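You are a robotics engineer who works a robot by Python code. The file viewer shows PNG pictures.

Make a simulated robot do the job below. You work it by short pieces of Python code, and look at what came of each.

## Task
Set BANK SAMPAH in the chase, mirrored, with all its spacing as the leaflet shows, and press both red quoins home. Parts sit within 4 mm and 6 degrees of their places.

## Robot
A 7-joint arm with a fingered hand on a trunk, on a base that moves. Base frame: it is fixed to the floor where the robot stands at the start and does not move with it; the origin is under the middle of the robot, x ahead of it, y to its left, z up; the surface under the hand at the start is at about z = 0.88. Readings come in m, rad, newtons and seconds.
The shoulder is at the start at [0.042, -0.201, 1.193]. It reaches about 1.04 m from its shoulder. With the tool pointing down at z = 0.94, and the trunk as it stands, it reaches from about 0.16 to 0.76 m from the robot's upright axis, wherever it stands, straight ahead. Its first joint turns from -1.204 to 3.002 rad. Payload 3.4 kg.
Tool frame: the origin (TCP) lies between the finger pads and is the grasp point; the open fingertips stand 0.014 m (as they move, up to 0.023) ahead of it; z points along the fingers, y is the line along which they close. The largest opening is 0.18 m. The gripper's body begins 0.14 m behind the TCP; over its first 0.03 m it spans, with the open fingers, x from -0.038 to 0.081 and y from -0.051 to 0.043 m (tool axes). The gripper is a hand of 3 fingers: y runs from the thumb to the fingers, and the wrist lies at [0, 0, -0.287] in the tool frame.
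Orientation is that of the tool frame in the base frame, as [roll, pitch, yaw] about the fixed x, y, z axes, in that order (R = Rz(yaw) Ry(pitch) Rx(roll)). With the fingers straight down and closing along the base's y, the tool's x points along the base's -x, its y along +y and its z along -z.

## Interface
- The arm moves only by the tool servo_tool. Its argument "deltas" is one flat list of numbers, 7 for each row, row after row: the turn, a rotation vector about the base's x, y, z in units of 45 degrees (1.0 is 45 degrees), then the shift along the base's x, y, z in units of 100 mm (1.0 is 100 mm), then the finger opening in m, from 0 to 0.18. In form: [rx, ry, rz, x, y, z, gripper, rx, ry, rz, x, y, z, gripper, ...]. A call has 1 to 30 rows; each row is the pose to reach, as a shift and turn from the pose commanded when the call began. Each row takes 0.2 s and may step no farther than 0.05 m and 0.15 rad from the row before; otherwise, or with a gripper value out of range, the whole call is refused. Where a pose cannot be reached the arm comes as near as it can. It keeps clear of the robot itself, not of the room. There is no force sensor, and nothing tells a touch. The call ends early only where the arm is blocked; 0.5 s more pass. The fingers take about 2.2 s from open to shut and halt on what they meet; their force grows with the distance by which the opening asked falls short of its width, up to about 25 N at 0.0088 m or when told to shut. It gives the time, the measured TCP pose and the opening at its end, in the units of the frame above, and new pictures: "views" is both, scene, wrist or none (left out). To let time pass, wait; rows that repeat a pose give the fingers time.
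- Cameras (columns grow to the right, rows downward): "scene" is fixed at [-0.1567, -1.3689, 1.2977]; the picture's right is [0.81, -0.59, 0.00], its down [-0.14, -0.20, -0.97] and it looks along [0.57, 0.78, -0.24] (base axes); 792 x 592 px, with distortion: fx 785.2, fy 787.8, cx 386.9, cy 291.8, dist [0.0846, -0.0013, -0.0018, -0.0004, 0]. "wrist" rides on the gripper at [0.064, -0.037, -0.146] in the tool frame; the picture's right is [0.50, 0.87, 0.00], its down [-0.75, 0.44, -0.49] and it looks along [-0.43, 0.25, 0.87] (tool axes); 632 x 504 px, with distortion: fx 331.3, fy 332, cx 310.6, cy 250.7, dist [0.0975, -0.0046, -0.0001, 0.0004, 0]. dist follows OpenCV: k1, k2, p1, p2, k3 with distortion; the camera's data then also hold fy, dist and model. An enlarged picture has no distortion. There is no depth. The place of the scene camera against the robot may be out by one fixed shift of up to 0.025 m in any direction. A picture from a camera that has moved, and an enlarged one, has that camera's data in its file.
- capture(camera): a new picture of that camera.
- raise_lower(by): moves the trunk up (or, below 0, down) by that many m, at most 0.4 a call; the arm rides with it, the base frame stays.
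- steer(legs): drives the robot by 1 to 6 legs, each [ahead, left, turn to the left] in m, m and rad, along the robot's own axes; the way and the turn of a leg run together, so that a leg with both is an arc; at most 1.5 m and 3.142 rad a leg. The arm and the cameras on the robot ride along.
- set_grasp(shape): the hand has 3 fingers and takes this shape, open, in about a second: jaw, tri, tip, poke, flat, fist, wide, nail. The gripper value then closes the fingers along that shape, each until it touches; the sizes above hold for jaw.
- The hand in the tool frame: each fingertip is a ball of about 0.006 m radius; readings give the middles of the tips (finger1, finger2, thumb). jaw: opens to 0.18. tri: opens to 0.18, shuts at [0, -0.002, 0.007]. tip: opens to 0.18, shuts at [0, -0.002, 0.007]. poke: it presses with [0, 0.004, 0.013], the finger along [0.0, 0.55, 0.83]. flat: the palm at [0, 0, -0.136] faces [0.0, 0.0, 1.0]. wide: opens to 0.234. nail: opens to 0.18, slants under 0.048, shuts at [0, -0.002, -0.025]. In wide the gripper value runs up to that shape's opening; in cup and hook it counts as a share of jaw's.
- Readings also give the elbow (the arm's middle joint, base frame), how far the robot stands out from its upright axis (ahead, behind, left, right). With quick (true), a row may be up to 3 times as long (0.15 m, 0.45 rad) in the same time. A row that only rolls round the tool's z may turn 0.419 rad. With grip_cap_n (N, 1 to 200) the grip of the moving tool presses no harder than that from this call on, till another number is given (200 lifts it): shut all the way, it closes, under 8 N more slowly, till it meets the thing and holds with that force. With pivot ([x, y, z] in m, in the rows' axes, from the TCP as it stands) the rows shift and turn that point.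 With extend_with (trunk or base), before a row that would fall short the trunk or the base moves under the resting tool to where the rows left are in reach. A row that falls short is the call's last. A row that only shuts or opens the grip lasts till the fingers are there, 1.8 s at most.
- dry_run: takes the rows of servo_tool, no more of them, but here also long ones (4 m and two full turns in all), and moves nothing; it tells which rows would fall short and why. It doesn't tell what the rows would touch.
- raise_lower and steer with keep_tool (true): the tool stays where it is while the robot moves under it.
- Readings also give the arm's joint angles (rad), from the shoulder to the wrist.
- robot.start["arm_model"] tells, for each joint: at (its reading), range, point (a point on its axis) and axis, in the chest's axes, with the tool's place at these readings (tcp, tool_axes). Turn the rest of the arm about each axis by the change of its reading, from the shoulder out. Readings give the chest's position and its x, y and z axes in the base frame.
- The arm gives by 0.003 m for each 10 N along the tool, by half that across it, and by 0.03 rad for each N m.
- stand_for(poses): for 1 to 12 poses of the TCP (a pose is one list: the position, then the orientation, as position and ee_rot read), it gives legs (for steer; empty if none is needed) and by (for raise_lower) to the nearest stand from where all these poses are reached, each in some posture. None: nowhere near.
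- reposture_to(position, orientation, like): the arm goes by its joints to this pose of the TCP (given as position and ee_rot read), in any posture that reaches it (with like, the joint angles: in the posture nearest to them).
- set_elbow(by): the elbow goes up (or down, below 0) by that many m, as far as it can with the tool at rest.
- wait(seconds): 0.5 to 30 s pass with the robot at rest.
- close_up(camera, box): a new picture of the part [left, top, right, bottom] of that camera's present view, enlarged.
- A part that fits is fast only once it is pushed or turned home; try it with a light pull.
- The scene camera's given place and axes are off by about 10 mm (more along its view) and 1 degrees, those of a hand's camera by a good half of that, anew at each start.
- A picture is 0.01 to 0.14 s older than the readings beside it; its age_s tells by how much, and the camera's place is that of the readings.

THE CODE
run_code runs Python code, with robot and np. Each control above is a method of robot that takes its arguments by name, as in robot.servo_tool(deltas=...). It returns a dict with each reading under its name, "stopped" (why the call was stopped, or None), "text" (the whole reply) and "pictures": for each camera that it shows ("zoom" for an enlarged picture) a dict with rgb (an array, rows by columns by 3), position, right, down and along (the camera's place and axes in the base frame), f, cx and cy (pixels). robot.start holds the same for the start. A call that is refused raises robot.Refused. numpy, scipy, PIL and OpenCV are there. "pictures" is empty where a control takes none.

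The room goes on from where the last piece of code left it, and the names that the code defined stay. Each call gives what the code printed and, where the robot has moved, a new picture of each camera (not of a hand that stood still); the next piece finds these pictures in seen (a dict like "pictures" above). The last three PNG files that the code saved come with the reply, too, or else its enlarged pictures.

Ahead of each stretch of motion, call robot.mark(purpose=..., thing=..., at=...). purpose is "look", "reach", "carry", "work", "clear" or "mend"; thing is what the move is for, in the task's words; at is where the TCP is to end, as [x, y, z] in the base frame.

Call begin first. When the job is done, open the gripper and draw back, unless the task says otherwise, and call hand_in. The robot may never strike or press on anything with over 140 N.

Request:
begin()

```text
The code runs in /workdir/runs/start0.
time_s: 0.0
position: [0.5143, -0.0693, 1.1725]
ee_rot: [3.139, -0.001, 3.141]
grip_width: 0.1799
shape: jaw
fingertips: [[0.0831, 0.0478, 0.0074], [-0.0831, 0.0481, 0.0073], [0.0, -0.0955, 0.0073]]
joint angles: [2.018, 0.515, -1.414, 1.449, -1.272, 1.939, 2.587]
elbow: [0.3641, -0.3632, 1.3279]
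trunk travel left (down, up): [-0.3, 0.242]
robot x, y, heading: [0.0006, 0.0, -0.002]
stands out: [0.624, 0.255, 0.237, 0.445]
chest position: [0.0255, -0.0046, 1.1939]
chest axes: [[0.9971, 0.0003, -0.0756], [0.0, 1.0, 0.0034], [0.0756, -0.0034, 0.9971]]
at 0 s; pictures: scene, wrist
```

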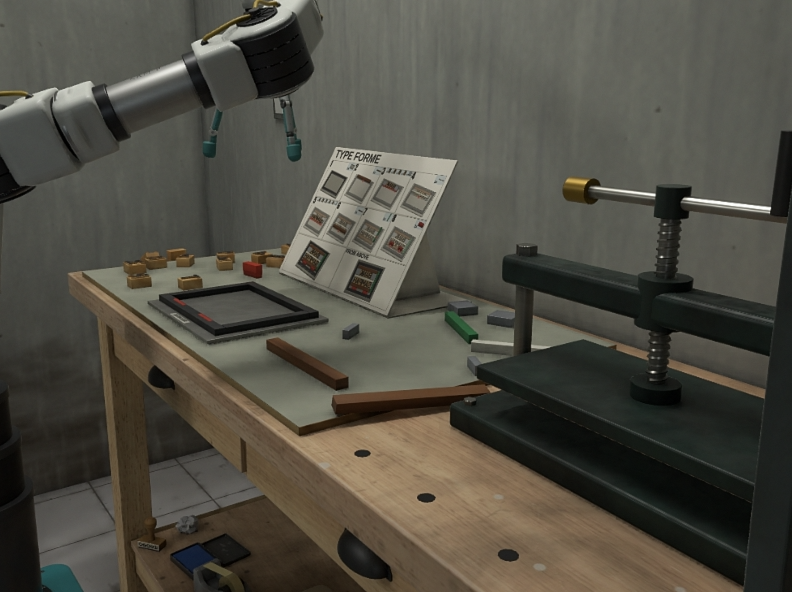

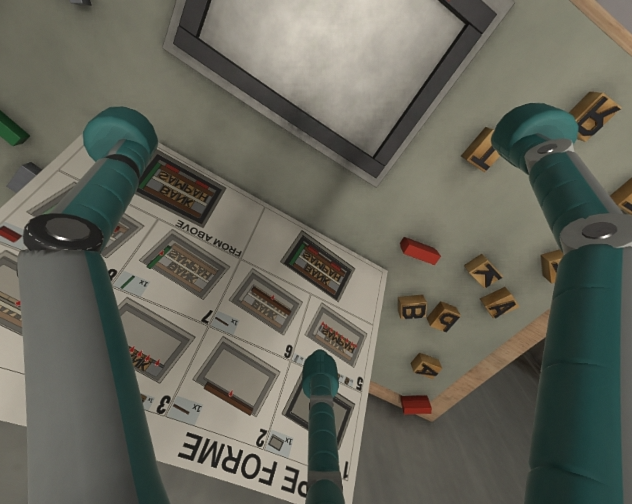

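```python
import numpy as np, cv2
from PIL import Image
print(robot.start.keys())
print(robot.start['arm_model'])
for k,v in robot.start['pictures'].items():
    print(k,{a:b for a,b in v.items() if a!='rgb'})
r=robot.close_up(camera='scene',box=[270,135,470,320])
print(r.keys())
z=r['pictures']['zoom']; print({a:b for a,b in z.items() if a!='rgb'}, z['rgb'].shape)
Image.fromarray(z['rgb']).save('a.png')
r=robot.close_up(camera='wrist',box=[0,120,400,504])
Image.fromarray(r['pictures']['zoom']['rgb'][::-1,::-1]).save('b.png')
```

```text
dict_keys(['stopped', 'text', 'time_s', 'position', 'ee_rot', 'grip_width', 'shape', 'fingertips', 'joint angles', 'elbow', 'trunk travel left (down, up)', 'robot x, y, heading', 'stands out', 'chest position', 'chest axes', 'pictures', 'arm_model'])
{'at': [2.0176, 0.51417, -1.41459, 1.4481, -1.27252, 1.93906, 2.58605], 'range': [[-1.15192, 2.96706], [-0.40143, 2.56563], [-2.56563, 2.56563], [0.03491, 2.51327], [-2.86234, 2.86234], [-2.00713, 2.00713], [-3.00197, 3.00197]], 'point': [[0.0157, -0.122, 0.0008], [0.0156, -0.197, 0.001], [0.1061, -0.2536, 0.045], [0.3291, -0.3581, 0.1587], [0.4052, -0.2868, 0.2141], [0.4609, -0.0599, 0.3044], [0.4651, -0.0602, 0.2496]], 'axis': [[-0.0003, -1.0, 0.0034], [0.4354, -0.0031, -0.9003], [0.7837, -0.4907, 0.3807], [-0.499, -0.1325, 0.8564], [0.463, 0.7946, 0.3927], [-0.8468, 0.5274, -0.0688], [0.0775, -0.0055, -0.997]], 'slides': [False, False, False, False, False, False, False], 'tcp': [0.4831, -0.0615, 0.0181], 'tool_axes': [[-0.997, -0.0001, -0.0775], [0.0004, 1.0, -0.0055], [0.0775, -0.0055, -0.997]]}
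scene {'position': array([-0.1567, -1.3689,  1.2977]), 'right': array([ 0.8091, -0.5876,  0.    ]), 'down': array([-0.1435, -0.1976, -0.9697]), 'along': array([ 0.5699,  0.7846, -0.2442]), 'f': 785.2, 'cx': 386.9, 'cy': 291.8, 'fy': 787.8, 'dist': array([ 0.0846, -0.0013, -0.0018, -0.0004,  0.    ]), 'model': 'radial', 'age_s': 0.076}
wrist {'position': array([ 0.4504, -0.1074,  1.3191]), 'right': array([-0.4986,  0.8668,  0.0012]), 'down': array([0.7552, 0.4338, 0.4915]), 'along': array([ 0.4255,  0.246 , -0.8709]), 'f': 331.3, 'cx': 310.6, 'cy': 250.7, 'fy': 332.0, 'dist': array([ 0.0975, -0.0046, -0.0001,  0.0004,  0.    ]), 'model': 'radial', 'age_s': 0.082}
dict_keys(['stopped', 'text', '3.20 times; it has an f, cx and cy of its own', 'pictures'])
{'position': array([-0.1567, -1.3689,  1.2977]), 'right': array([ 0.8091, -0.5876,  0.    ]), 'down': array([-0.1435, -0.1976, -0.9697]), 'along': array([ 0.5699,  0.7846, -0.2442]), 'f': 2512.2, 'cx': 449.6, 'cy': 497.6, 'age_s': 0.076} (588, 792, 3)
at 0 s; pictures: a.png, b.png
```

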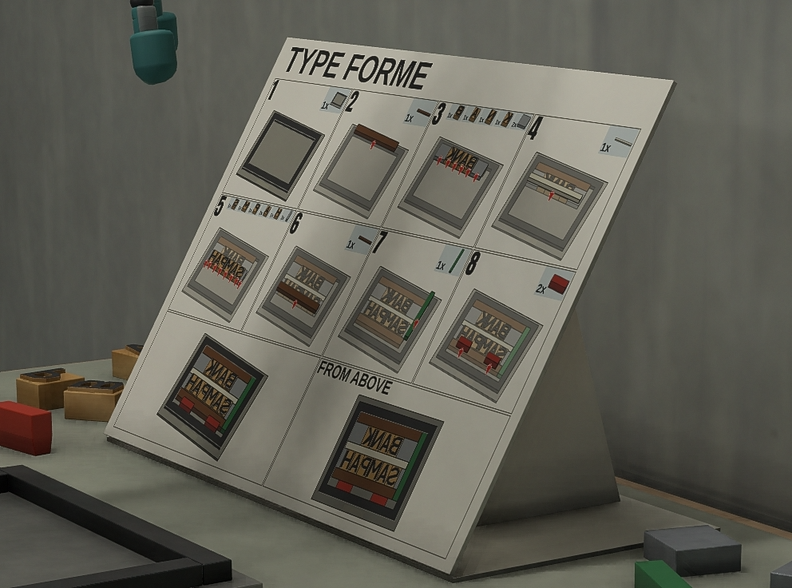

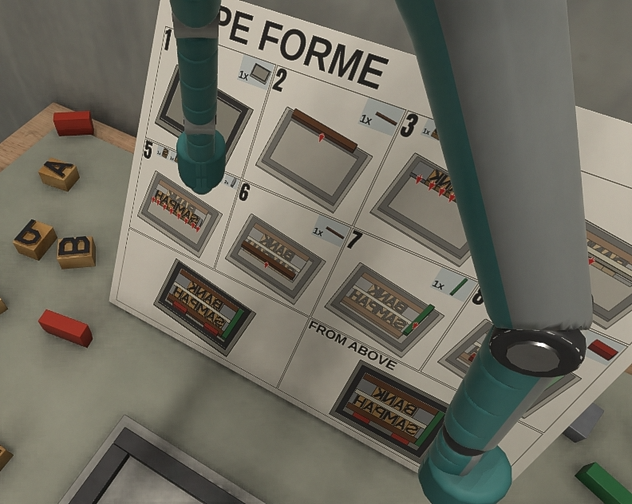

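```python
def zoom(cam,box,name=None,flip=False):
    r=robot.close_up(camera=cam,box=list(map(float,box)))
    z=r['pictures']['zoom']
    if name:
        im=z['rgb'][::-1,::-1] if flip else z['rgb']
        Image.fromarray(im).save(name)
    return z
z1=zoom('scene',[335,245,405,310],'a.png')
z2=zoom('scene',[370,160,460,230],'b.png')
z3=zoom('scene',[295,185,385,255],'c.png')
```

```text
at 0 s; pictures: a.png, b.png, c.png
```

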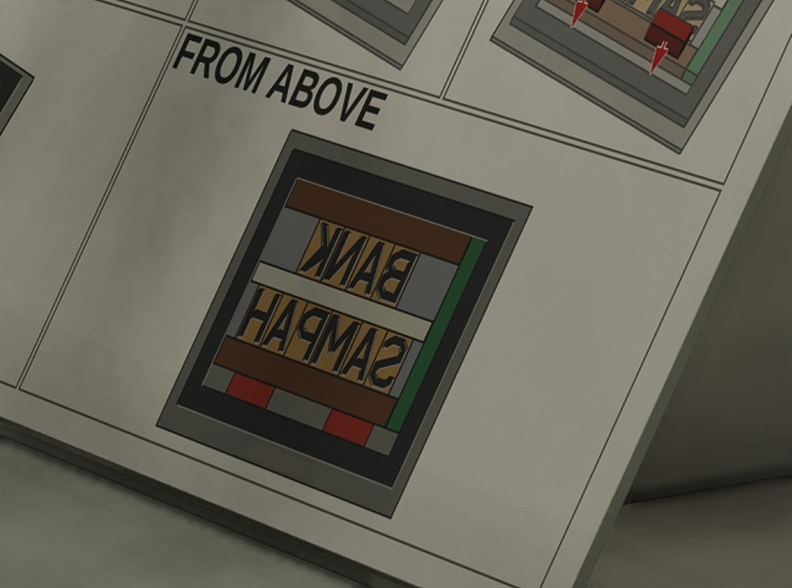

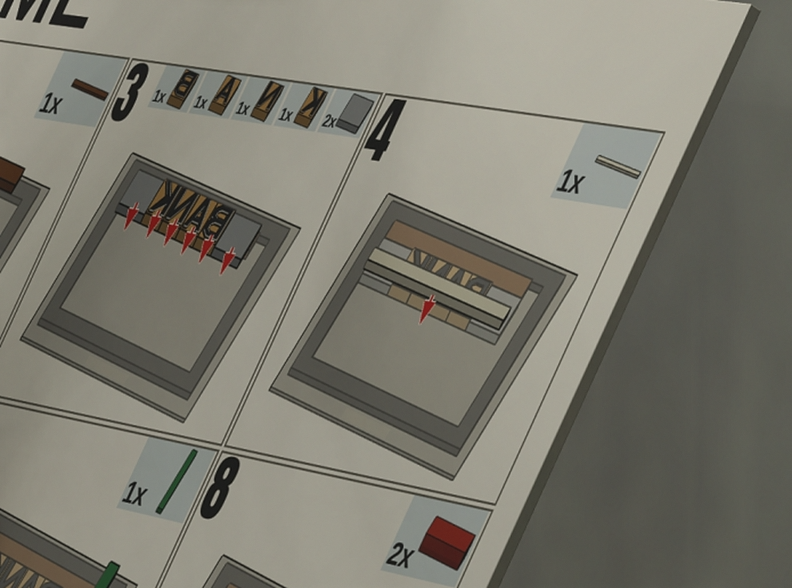

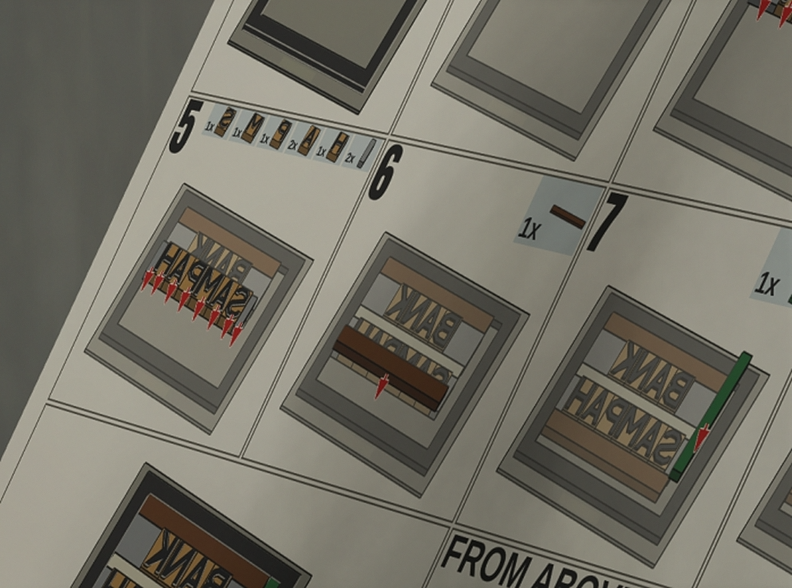

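```python
z4=zoom('scene',[105,215,305,365],'a.png')
z5=zoom('scene',[250,280,560,440],'b.png')
z6=zoom('scene',[140,260,340,360],'c.png')
```

```text
at 0 s; pictures: a.png, b.png, c.png
```

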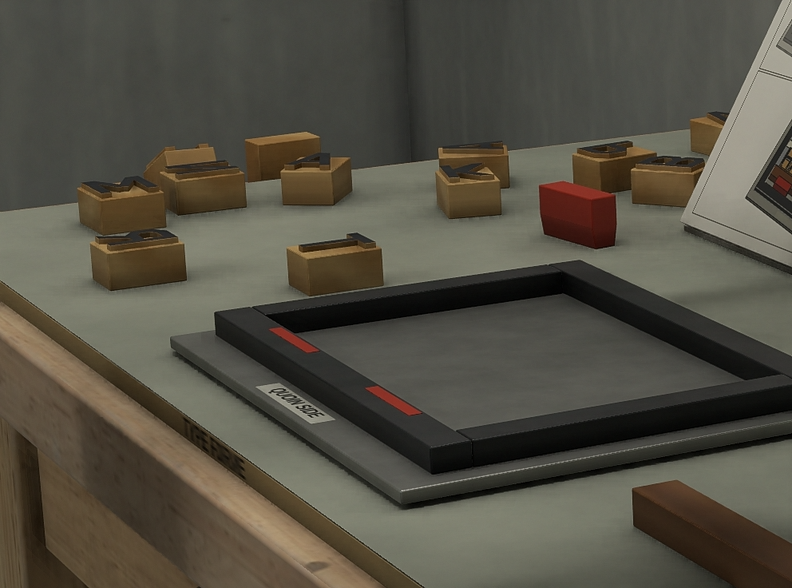

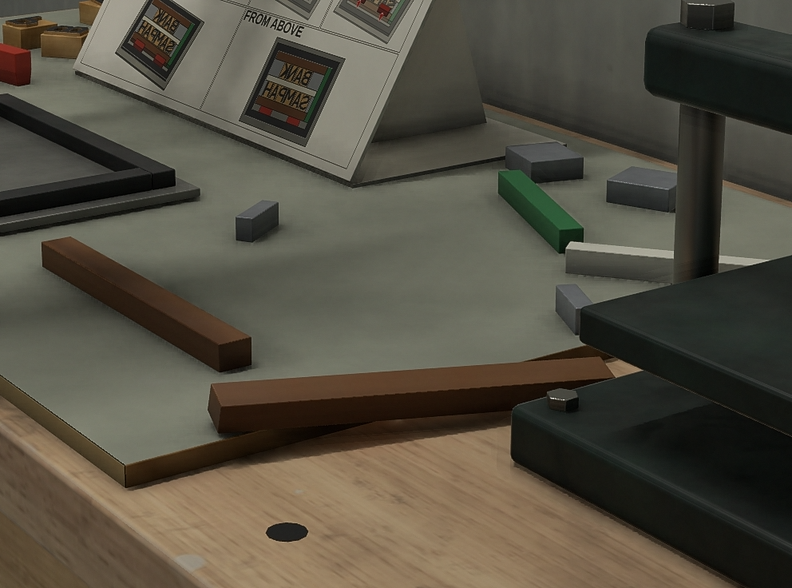

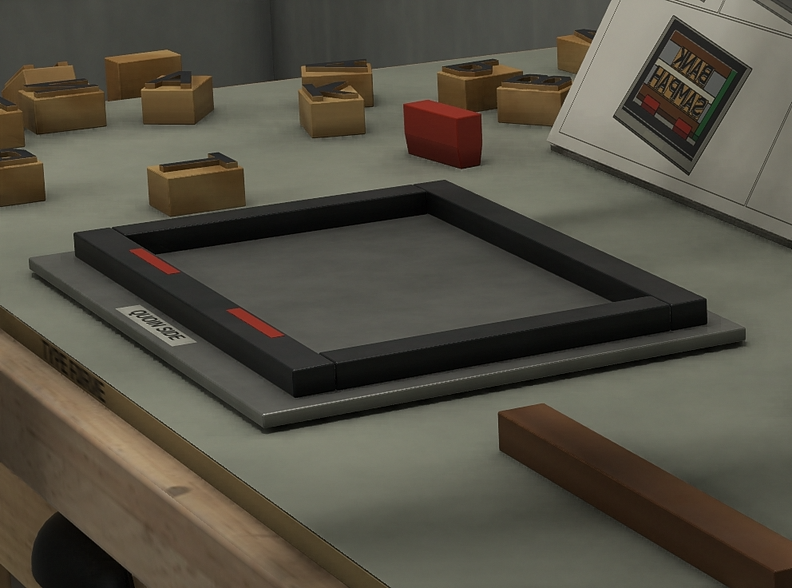

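```python
w1=zoom('wrist',[380,220,632,430],'a.png',True)
w2=zoom('wrist',[430,40,632,230],'b.png',True)
w3=zoom('wrist',[150,0,520,200],'c.png',True)
```

```text
at 0 s; pictures: a.png, b.png, c.png
```

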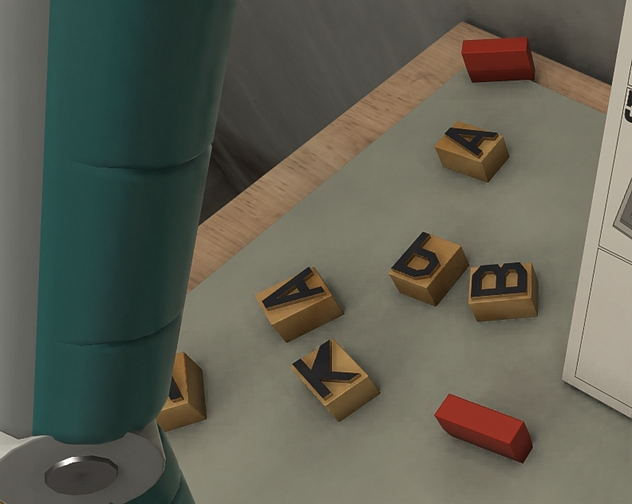

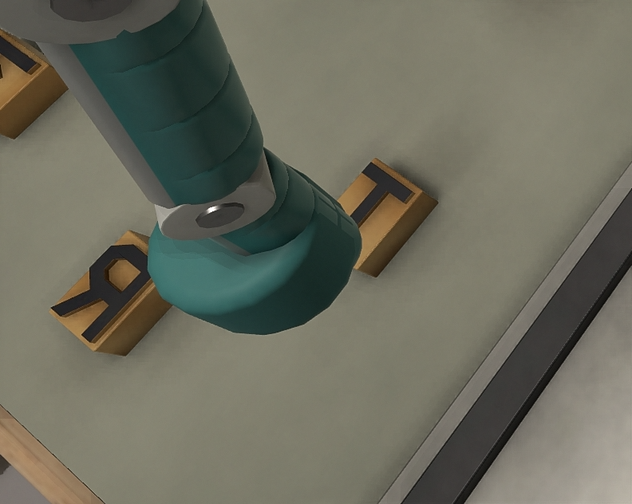

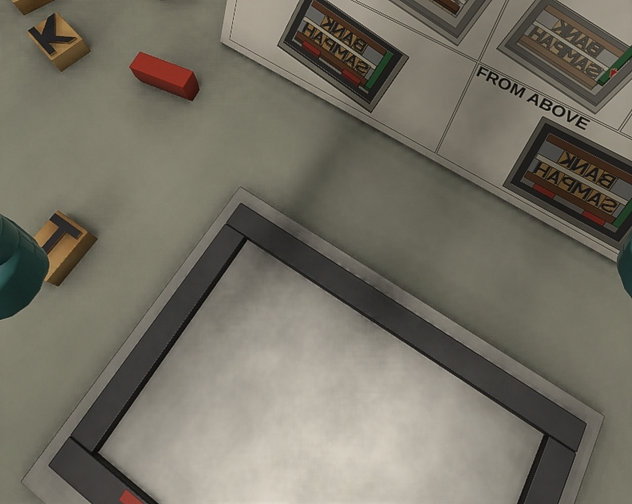

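```python
from scipy.spatial.transform import Rotation as Rot
def camR(c): return np.stack([c['right'],c['down'],c['along']],0)
def proj(c,P):
    P=np.asarray(P,float); sh=P.shape[:-1]
    q=(P.reshape(-1,3)-c['position'])@camR(c).T
    x=q[:,0]/q[:,2]; y=q[:,1]/q[:,2]
    if 'dist' in c and c['dist'] is not None:
        k1,k2,p1,p2,k3=c['dist']; r2=x*x+y*y
        rad=1+k1*r2+k2*r2**2+k3*r2**3
        x,y=x*rad+2*p1*x*y+p2*(r2+2*x*x), y*rad+p1*(r2+2*y*y)+2*p2*x*y
        bad=r2>4
    else: bad=np.zeros(len(x),bool)
    u=c['f']*x+c['cx']; v=c.get('fy',c['f'])*y+c['cy']
    bad|=q[:,2]<=0
    u[bad]=-1e4; v[bad]=-1e4
    return np.stack([u,v],-1).reshape(sh+(2,))
def ray(c,uv):
    uv=np.asarray(uv,float).reshape(-1,2)
    K=np.array([[c['f'],0,c['cx']],[0,c.get('fy',c['f']),c['cy']],[0,0,1]])
    d=np.array(c['dist'],float) if 'dist' in c else np.zeros(5)
    n=cv2.undistortPointsIter(uv.reshape(-1,1,2),K,d,None,None,(3,50,1e-10)).reshape(-1,2)
    D=np.c_[n,np.ones(len(n))]@camR(c)
    return D/np.linalg.norm(D,axis=1,keepdims=True)
def onz(c,uv,z):
    D=ray(c,uv); t=(z-c['position'][2])/D[:,2]
    return c['position']+D*t[:,None]
def tri(obs):
    A=np.zeros((3,3));b=np.zeros(3)
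    for c,uv in obs:
        d=ray(c,uv)[0]; M=np.eye(3)-np.outer(d,d); A+=M;b+=M@c['position']
    p=np.linalg.solve(A,b)
    return p,[np.linalg.norm(np.cross(p-c['position'],ray(c,uv)[0])) for c,uv in obs]
def ortho(c,x0,x1,y0,y1,z,s=1000,grid=0.05):
    # picture up = +x, picture left = +y
    H=int(round((x1-x0)*s));W=int(round((y1-y0)*s))
    X,Y=np.meshgrid(x1-np.arange(H)/s,y1-np.arange(W)/s,indexing='ij')
    uv=proj(c,np.stack([X,Y,np.full_like(X,z)],-1)).astype(np.float32)
    im=cv2.remap(c['rgb'],uv[...,0],uv[...,1],cv2.INTER_CUBIC)
    if grid:
        im=im.copy()
        for x in np.arange(np.ceil(x0/grid)*grid,x1,grid):
            v=int(round((x1-x)*s)); cv2.line(im,(0,v),(8,v),(255,255,0),1); cv2.putText(im,'%.3f'%x,(10,v+4),0,0.35,(255,255,0),1)
        for y in np.arange(np.ceil(y0/grid)*grid,y1,grid):
            u=int(round((y1-y)*s)); cv2.line(im,(u,0),(u,8),(255,255,0),1); cv2.putText(im,'%.3f'%y,(u-16,20),0,0.35,(255,255,0),1)
    return im
def save(im,n): Image.fromarray(im).save(n)
S0=robot.start['pictures']['scene']; W0=robot.start['pictures']['wrist']
save(ortho(W0,0.3,1.05,-0.55,0.6,0.88,900),'a.png')
save(ortho(S0,0.25,1.05,-0.75,0.6,0.88,800),'b.png')
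def f3(uv): return (631-uv[0],503-uv[1])
# plate far-left corner, chase far-left outer top corner
print(tri([(w3,f3((241,187))),(z6,(446,186))]))
print(tri([(w3,f3((241,203))),(z6,(446,181))]))
print(tri([(w3,f3((586,424))),(z6,(707,298))]))
print(tri([(w3,f3((604,416))),(z6,(745,328))]))
print(tri([(w3,f3((22,481))),(z6,(29,258))]))
print(tri([(w3,f3((49,466))),(z6,(74,233))]))
```

```text
(array([0.52537744, 0.0258227 , 0.9306497 ]), [np.float64(0.0008208663510298706), np.float64(0.0008208663510297436)])
(array([0.51773289, 0.01628978, 0.93601034]), [np.float64(0.0035979823572313547), np.float64(0.003597982357231383)])
(array([ 0.51486911, -0.23053792,  0.92961275]), [np.float64(0.007562218627369929), np.float64(0.007562218627369808)])
(array([ 0.5262993 , -0.24264116,  0.9166575 ]), [np.float64(0.007787128289948575), np.float64(0.007787128289948431)])
(array([0.32105014, 0.03855806, 0.92112398]), [np.float64(0.0036958782211249652), np.float64(0.0036958782211248685)])
(array([0.33810214, 0.02577543, 0.93360978]), [np.float64(0.0029657673790795215), np.float64(0.0029657673790794334)])
at 0 s; pictures: a.png, b.png
```

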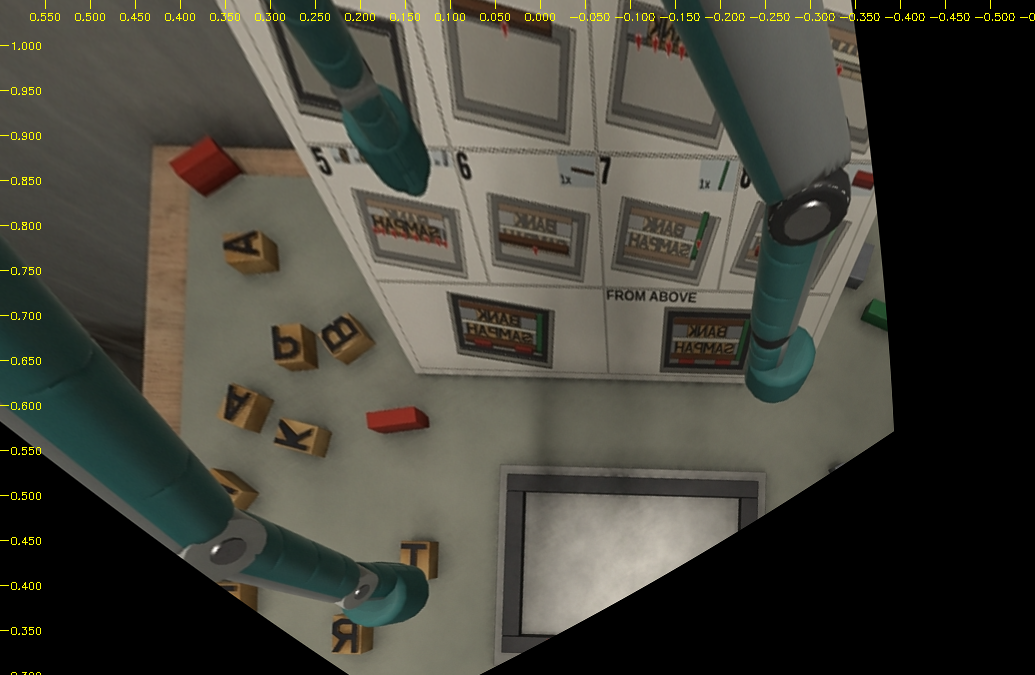

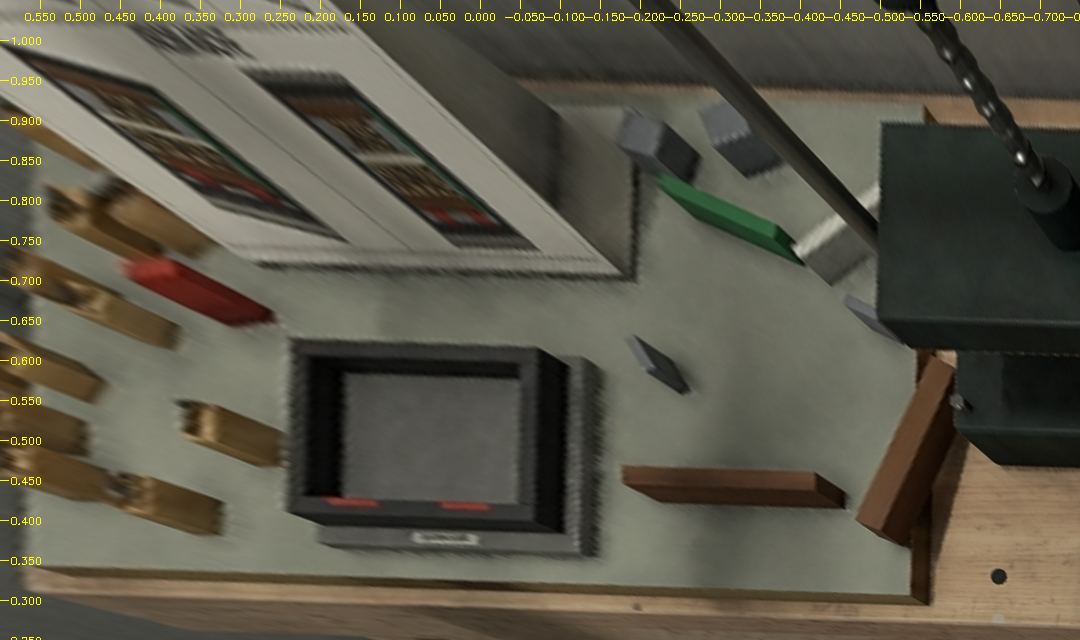

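```python
h1=zoom('scene',[185,70,325,175],'a.png')
h2=zoom('scene',[110,235,220,300],'b.png')
h3=zoom('scene',[205,230,305,295],'c.png')
print(proj(S0,[[0.5143,-0.0693,1.1725],[0.5143-0.083,-0.0693+0.048,1.165],[0.5143+0.083,-0.0693+0.048,1.165],[0.5143,-0.0693-0.0955,1.165]]))
print(proj(W0,[[0.5143,-0.0693,1.1725],[0.5143-0.083,-0.0693+0.048,1.165],[0.5143+0.083,-0.0693+0.048,1.165],[0.5143,-0.0693-0.0955,1.165]]))
```

```text
[[265.30661659 163.70121951]
 [211.47007461 168.10618439]
 [292.55918258 163.77428216]
 [291.44824436 172.191025  ]]
[[312.59494281 236.0030501 ]
 [507.85216491 126.39549492]
 [312.46218893 362.42033436]
 [119.07037482 127.73756312]]
at 0 s; pictures: a.png, b.png, c.png
```

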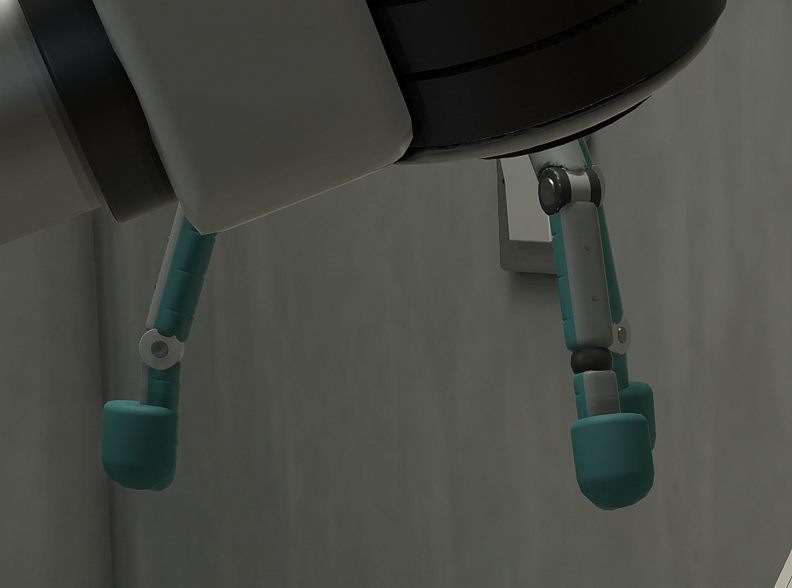

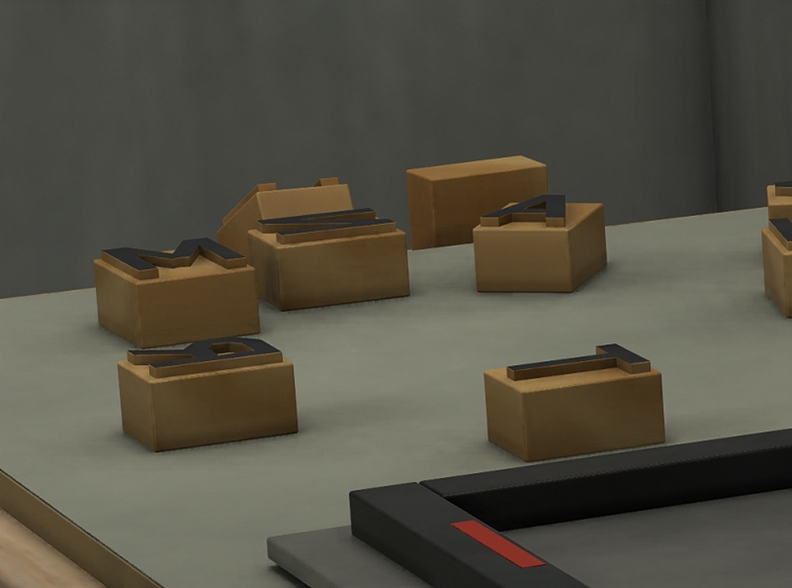

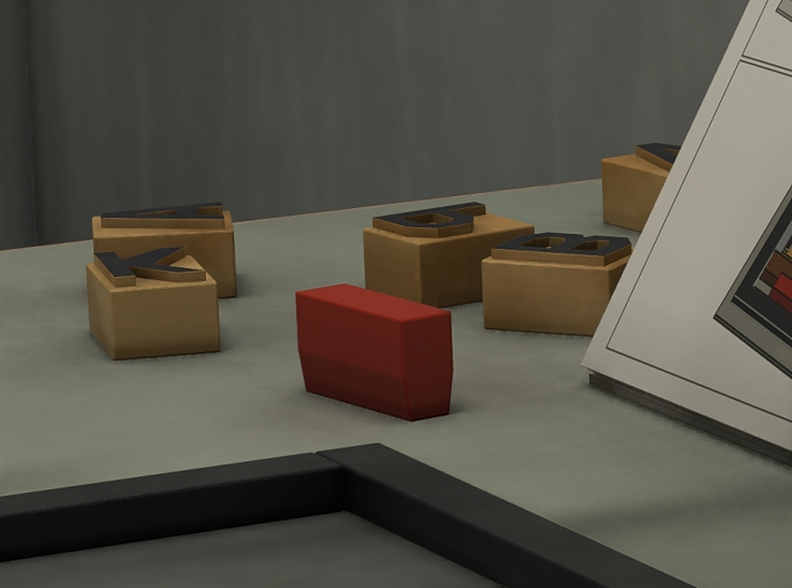

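```python
src=np.float32([[291,130],[533,207],[391,518],[156,425]])
dst=np.float32([[30,30],[30+1100,30],[30+1100,30+860],[30,30+860]])
H=cv2.getPerspectiveTransform(src,dst)
save(cv2.warpPerspective(z1['rgb'],H,(1160,920),flags=cv2.INTER_CUBIC),'a.png')
t1=zoom('wrist',[460,80,632,260],'b.png')
t2=zoom('wrist',[20,80,200,260],'c.png')
```

```text
at 0 s; pictures: a.png, b.png, c.png
```

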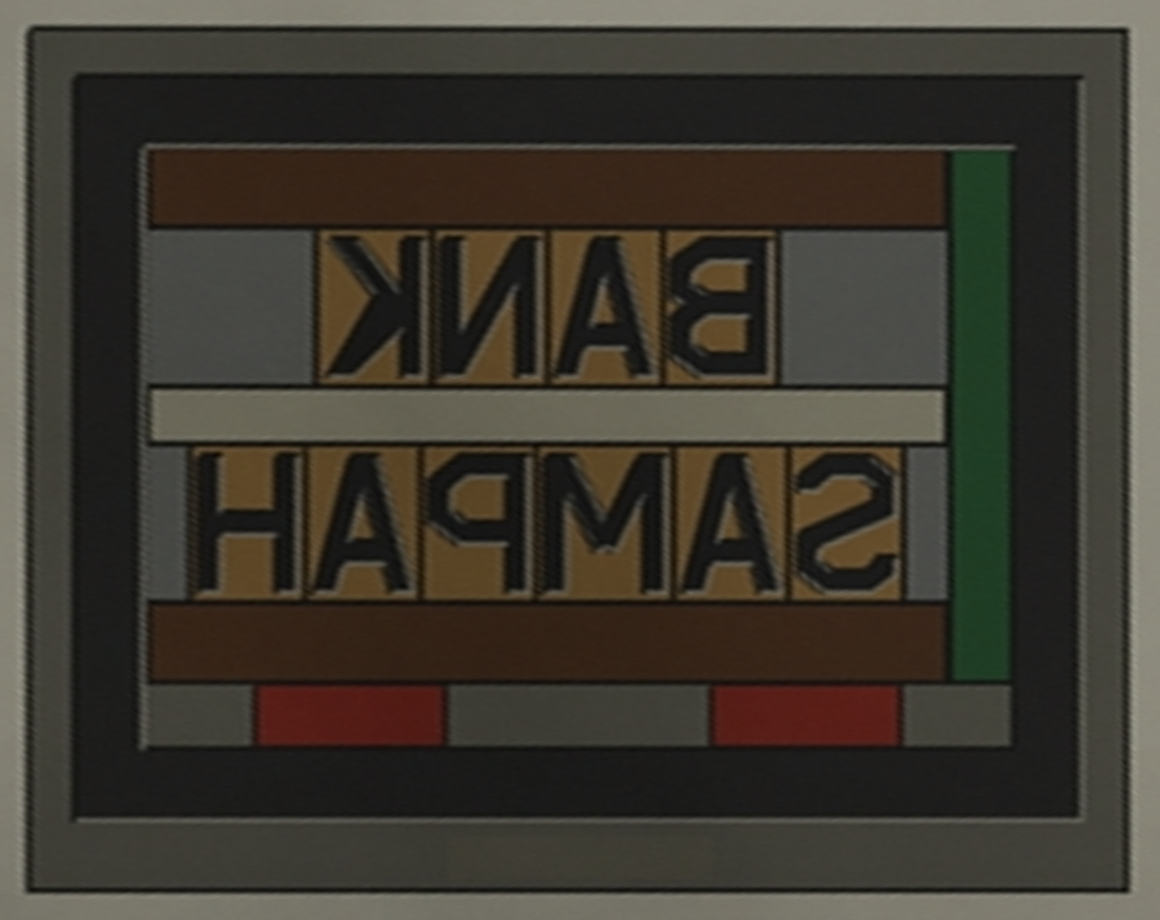

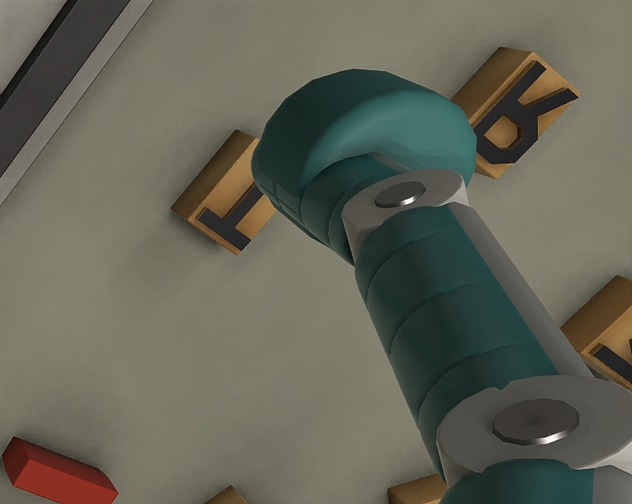

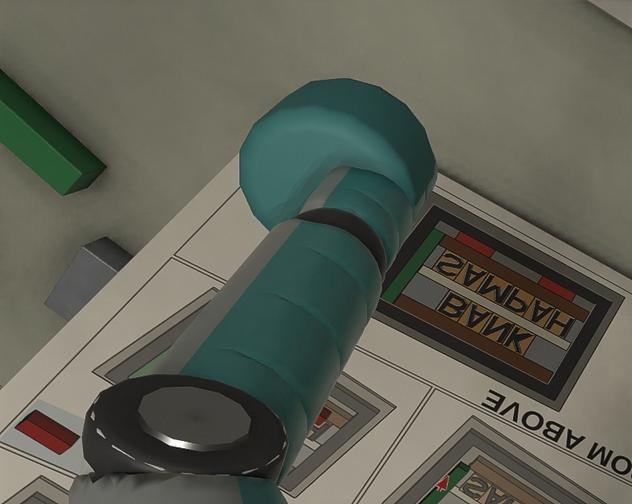

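```python
c1=zoom('scene',[140,275,250,350],'a.png')
c2=zoom('scene',[230,272,340,347],'b.png')
c3=zoom('scene',[430,280,550,385],'c.png')
```

```text
at 0 s; pictures: a.png, b.png, c.png
```

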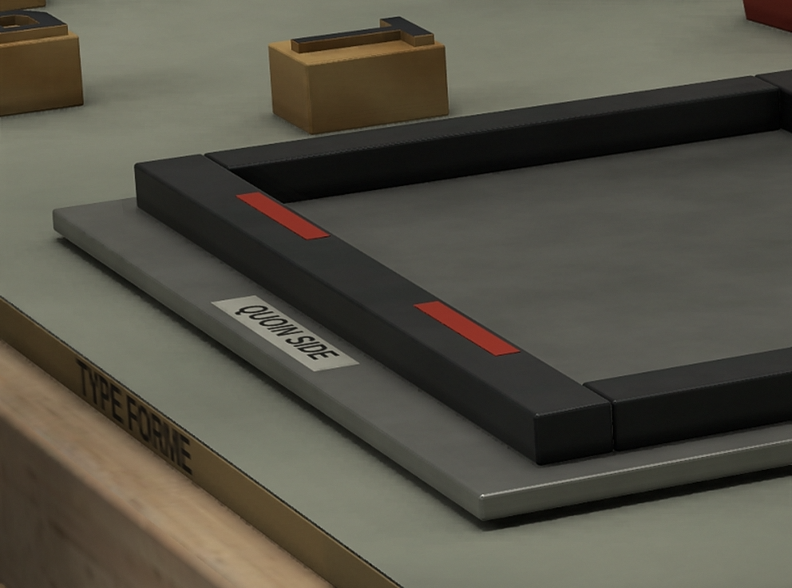

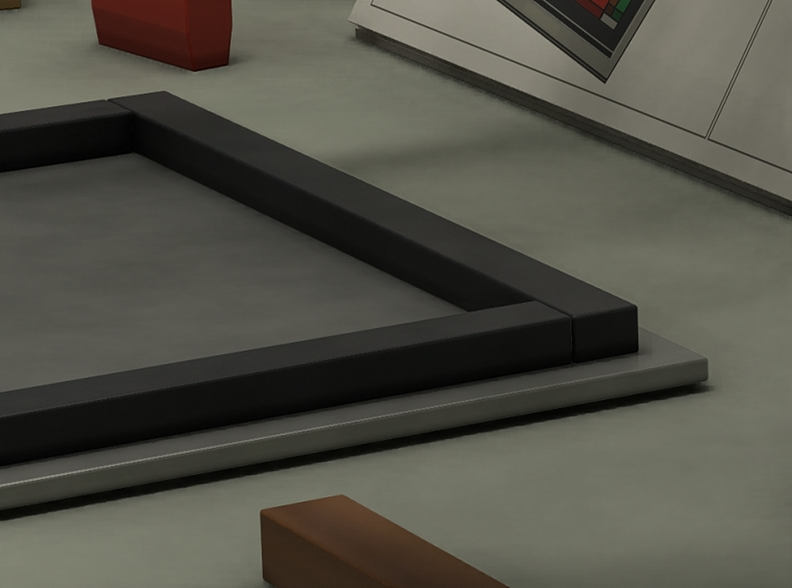

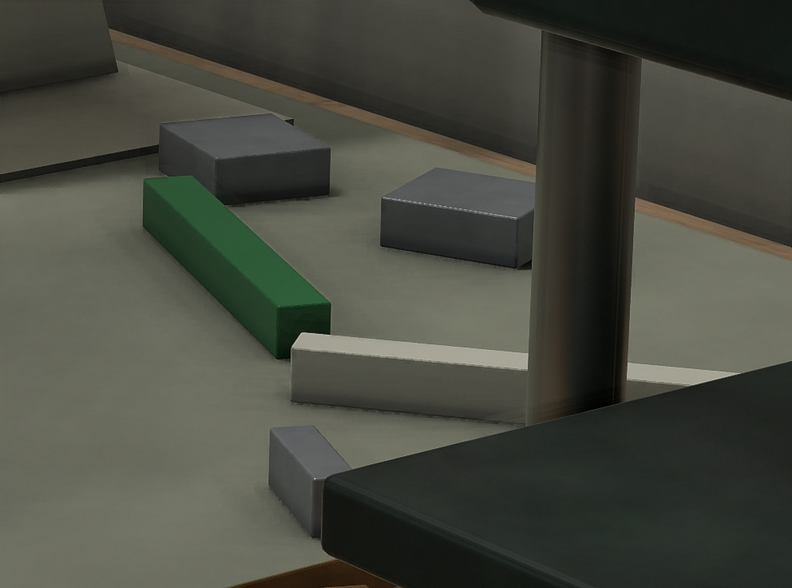

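```python
d1=zoom('wrist',[320,110,430,200],'a.png')
d2=zoom('wrist',[150,0,260,90],'b.png')
d3=zoom('wrist',[430,0,540,90],'c.png')
```

```text
at 0 s; pictures: a.png, b.png, c.png
```

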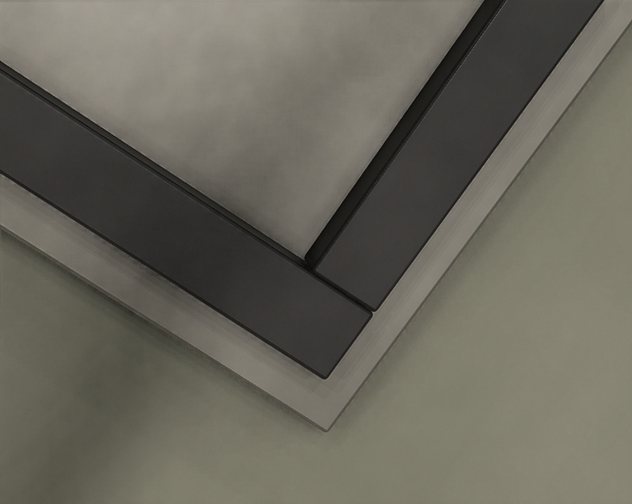

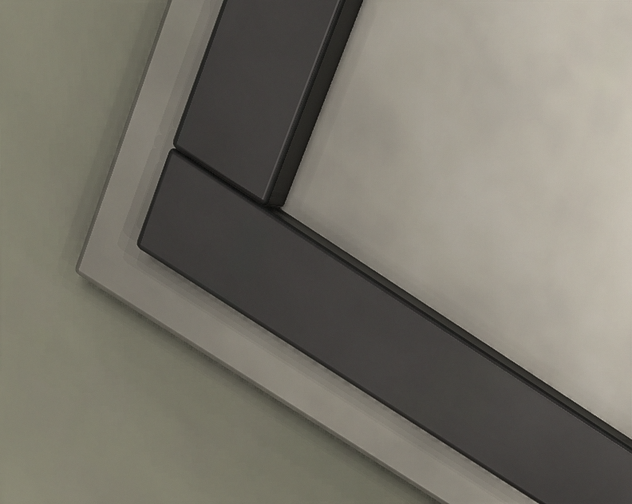

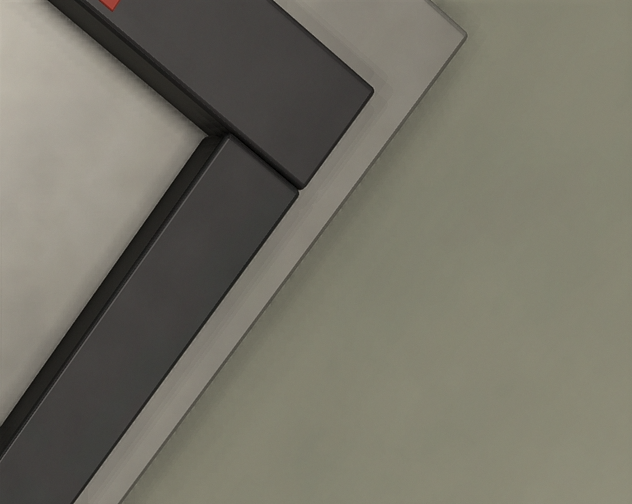

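```python
from scipy.optimize import least_squares
def corr(c,p):
    # p: rotvec (camera axes), shift (camera axes)
    R=camR(c); Rn=Rot.from_rotvec(p[:3]).as_matrix().T@R
    d=dict(c); d['right'],d['down'],d['along']=Rn; d['position']=c['position']+p[3:6]@R
    return d
def Rz(a): return Rot.from_euler('z',a).as_matrix()
def chase_pts(q):
    x,y,z,yaw,Lx,Ly,w,h,m,m2,t=q
    P={'oFL':(w,w,h),'oFR':(w,-Ly-w,h),'oNL':(-Lx-w,w,h),'oNR':(-Lx-w,-Ly-w,h),
       'oFRb':(w,-Ly-w,0),'oNLb':(-Lx-w,w,0),'oNRb':(-Lx-w,-Ly-w,0),
       'iFL':(0,0,h),'iFR':(0,-Ly,h),'iNL':(-Lx,0,h),'iNR':(-Lx,-Ly,h),
       'bFL':(0,0,0),'bFR':(0,-Ly,0),'bNL':(-Lx,0,0),'bNR':(-Lx,-Ly,0),
       'pFL':(w+m,w+m,0),'pFR':(w+m,-Ly-w-m,0),'pNL':(-Lx-w-m2,w+m,0),'pNR':(-Lx-w-m2,-Ly-w-m,0),
       'pFRb':(w+m,-Ly-w-m,-t),'pNLb':(-Lx-w-m2,w+m,-t),'pNRb':(-Lx-w-m2,-Ly-w-m,-t)}
    R=Rz(yaw); return {k:R@np.array(v)+[x,y,z] for k,v in P.items()}
sobs=[(c1,'oNL',(134,164)),(c1,'oNLb',(136,207)),(c1,'oNR',(534,416)),(c1,'oNRb',(537,465)),(c1,'pNL',(52,209)),(c1,'pNR',(481,496)),(c1,'pNRb',(482,521)),(c1,'pNLb',(53,232)),(c1,'iNR',(583,382)),
 (c2,'oFL',(165,91)),(c2,'bFL',(134,153)),(c2,'oFR',(638,306)),(c2,'oFRb',(638,352)),(c2,'pFR',(708,358)),(c2,'pFRb',(708,381)),(c2,'iFR',(535,300))]
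wobs=[(d1,'oFL',(326,380)),(d1,'pFL',(328,432)),(d1,'iFL',(311,271)),(d1,'bFL',(304,258)),(d2,'oFR',(136,246)),(d2,'pFR',(75,270)),(d2,'bFR',(284,207)),(d2,'iFR',(268,205)),(d3,'oNL',(375,91)),(d3,'pNL',(468,37)),(d3,'bNL',(205,137)),(d3,'iNL',(228,132))]
tips0=np.array(robot.start['position'])+np.array(robot.start['fingertips'])@Rot.from_euler('xyz',robot.start['ee_rot']).as_matrix().T
def res(p):
    P=chase_pts(p[12:]); r=[]
    for c,k,uv in sobs: r+=list((proj(corr(c,p[:6]),P[k])-uv)/2)
    for c,k,uv in wobs: r+=list((proj(corr(c,p[6:12]),P[k])-uv)/2)
    r+=list((proj(corr(h1,p[:6]),tips0[0])-(163,472))/5)
    r+=list(p[:3]/0.012)+list(p[3:6]/0.018)+list(p[6:9]/0.006)+list(p[9:12]/0.004)
    r+=[(p[14]-p[22]-0.88)/0.01]
    return np.array(r)
p0=np.r_[np.zeros(12),0.5,0.01,0.886,0,0.152,0.224,0.018,0.014,0.012,0.018,0.006]
s=least_squares(res,p0); np.set_printoptions(precision=4,suppress=True,linewidth=150)
print(s.x[:6],s.x[6:12],s.x[12:]); print(s.fun.round(1))
SC=s.x[:6].copy(); WC=s.x[6:12].copy(); CH=s.x[12:].copy()
```

```text
[-0.0022 -0.0019  0.0001 -0.0039  0.0202  0.0116] [-0.0036  0.      0.0001  0.0001  0.0037 -0.006 ] [ 0.5036  0.0144  0.8973 -0.0305  0.1528  0.2302  0.018   0.0116  0.0119  0.0181  0.0062]
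[-0.3 -0.   0.3  0.4  0.7 -0.1  0.7  0.7 -0.  -0.4 -0.3 -0.8 -0.   0.3  0.4 -0.3 -1.1  0.4 -0.2 -0.  -0.1  0.4 -0.  -0.   0.5  0.3 -0.5 -0.9 -0.2
  0.   0.2  0.3  0.5  0.3  0.1  0.7  0.2 -0.2 -0.6 -0.3  0.1 -1.  -0.4 -0.3  0.6  0.8 -0.4  0.5  0.3  0.6  0.  -0.1 -0.7 -0.6  0.2 -0.2 -0.  -0.8
 -0.2 -0.2  0.  -0.2  1.1  0.6 -0.6  0.   0.   0.   0.9 -1.5  1.1]
at 0 s; pictures: none, as the robot has not moved
```

```python
zm=CH[2]-CH[10]
print(zm)
def sp(c,uv,z): return onz(corr(c,SC),uv,z)
def hgt(c,top,bot,z=None):
    z=zm if z is None else z
    cc=corr(c,SC); b=onz(cc,bot,z)[0]; d=ray(cc,top)[0]; t=np.dot((b-cc['position'])[:2],d[:2])/np.dot(d[:2],d[:2])
    return b,(cc['position']+t*d)[2]-z
print('bar1',hgt(z5,(42,242),(42,266)),hgt(z5,(220,343),(220,372)),hgt(z5,(251,337),(251,366)))
print('bar2',hgt(z5,(221,406),(219,433)),sp(z5,[(212,384),(221,406),(602,357),(616,378)],zm+0.018))
print('nsp1',hgt(z5,(236,218),(236,240)),hgt(z5,(251,219),(251,241)),hgt(z5,(279,203),(279,223)))
print('wsp1',hgt(c3,(216,158),(216,203)),hgt(c3,(330,148),(330,194)),hgt(c3,(160,125),(160,170)))
print('wsp2',hgt(c3,(381,198),(381,246)),hgt(c3,(517,218),(517,267)))
print('green',hgt(c3,(143,180),(143,226)),hgt(c3,(277,307),(277,358)),hgt(c3,(330,302),(330,353)))
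print('white',hgt(c3,(291,348),(291,401)))
print('nsp2',hgt(c3,(269,429),(269,484)),hgt(c3,(313,480),(313,537)))
print('T',hgt(c1,(311,65),(313,133)),hgt(c1,(445,45),(448,114)),hgt(c1,(268,43),(272,110)))
print('quoin',hgt(h3,(401,321),(411,420)),hgt(h3,(451,310),(449,413)),hgt(h3,(296,291),(306,390)))
print('S?',hgt(h2,(432,181),(436,247)),sp(h2,[(406,170),(432,181),(547,164),(522,155)],zm+0.02))
print('press',sp(z5,[(513,460)],zm-0.012), 'mat corner',hgt(z5,(126,463),(126,487),zm-0.012))
save(ortho(corr(S0,SC),0.15,1.0,-0.85,0.5,zm,800),'a.png')
save(ortho(corr(W0,WC),0.25,0.95,-0.45,0.5,zm,1100),'b.png')
```

```text
0.8911426732210266
bar1 (array([ 0.3701, -0.3174,  0.8911]), np.float64(0.015130422245507757)) (array([ 0.3639, -0.5276,  0.8911]), np.float64(0.015972618232401148)) (array([ 0.3816, -0.5299,  0.8911]), np.float64(0.01608907379530833))
bar2 (array([ 0.3208, -0.5949,  0.8911]), np.float64(0.013856529215262148)) [[ 0.3278 -0.5779  0.9091]
 [ 0.3164 -0.6041  0.9091]
 [ 0.5065 -0.6625  0.9091]
 [ 0.4925 -0.6876  0.9091]]
nsp1 (array([ 0.4927, -0.3428,  0.8911]), np.float64(0.014417696370159772)) (array([ 0.4992, -0.35  ,  0.8911]), np.float64(0.01439746419313892)) (array([ 0.5346, -0.3287,  0.8911]), np.float64(0.013445426830184348))
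wsp1 (array([ 0.7286, -0.3523,  0.8911]), np.float64(0.014695801530871355)) (array([ 0.7646, -0.3657,  0.8911]), np.float64(0.015115743627780676)) (array([ 0.7393, -0.3123,  0.8911]), np.float64(0.01506565057223419))
wsp2 (array([ 0.7381, -0.4178,  0.8911]), np.float64(0.015182531191194615)) (array([ 0.7559, -0.458 ,  0.8911]), np.float64(0.015259673132902996))
green (array([ 0.6934, -0.3585,  0.8911]), np.float64(0.014774572276276543)) (array([ 0.6391, -0.4817,  0.8911]), np.float64(0.01495269406714772)) (array([ 0.6542, -0.487 ,  0.8911]), np.float64(0.014998086533016486))
white (array([ 0.617 , -0.5122,  0.8911]), np.float64(0.01511504856220891))
nsp2 (array([ 0.5676, -0.559 ,  0.8911]), np.float64(0.014910784011063827)) (array([ 0.5505, -0.5947,  0.8911]), np.float64(0.014979891785209976))
T (array([0.4093, 0.1096, 0.8911]), np.float64(0.01908954632251969)) (array([0.4479, 0.1081, 0.8911]), np.float64(0.019634027095576823)) (array([0.4101, 0.1413, 0.8911]), np.float64(0.019125725428692508))
quoin (array([0.5741, 0.1181, 0.8911]), np.float64(0.027102976788671906)) (array([0.5861, 0.1195, 0.8911]), np.float64(0.028201200834195972)) (array([0.5672, 0.1671, 0.8911]), np.float64(0.027629355879735806))
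S? (array([0.4924, 0.3933, 0.8911]), np.float64(0.021453475858217996)) [[0.4951 0.4226 0.9111]
 [0.4952 0.4003 0.9111]
 [0.5357 0.4053 0.9111]
 [0.535  0.4245 0.9111]]
press [[ 0.4324 -0.6814  0.8791]] mat corner (array([ 0.2668, -0.5991,  0.8791]), np.float64(0.012023081893439813))
at 0 s; pictures: a.png, b.png
```

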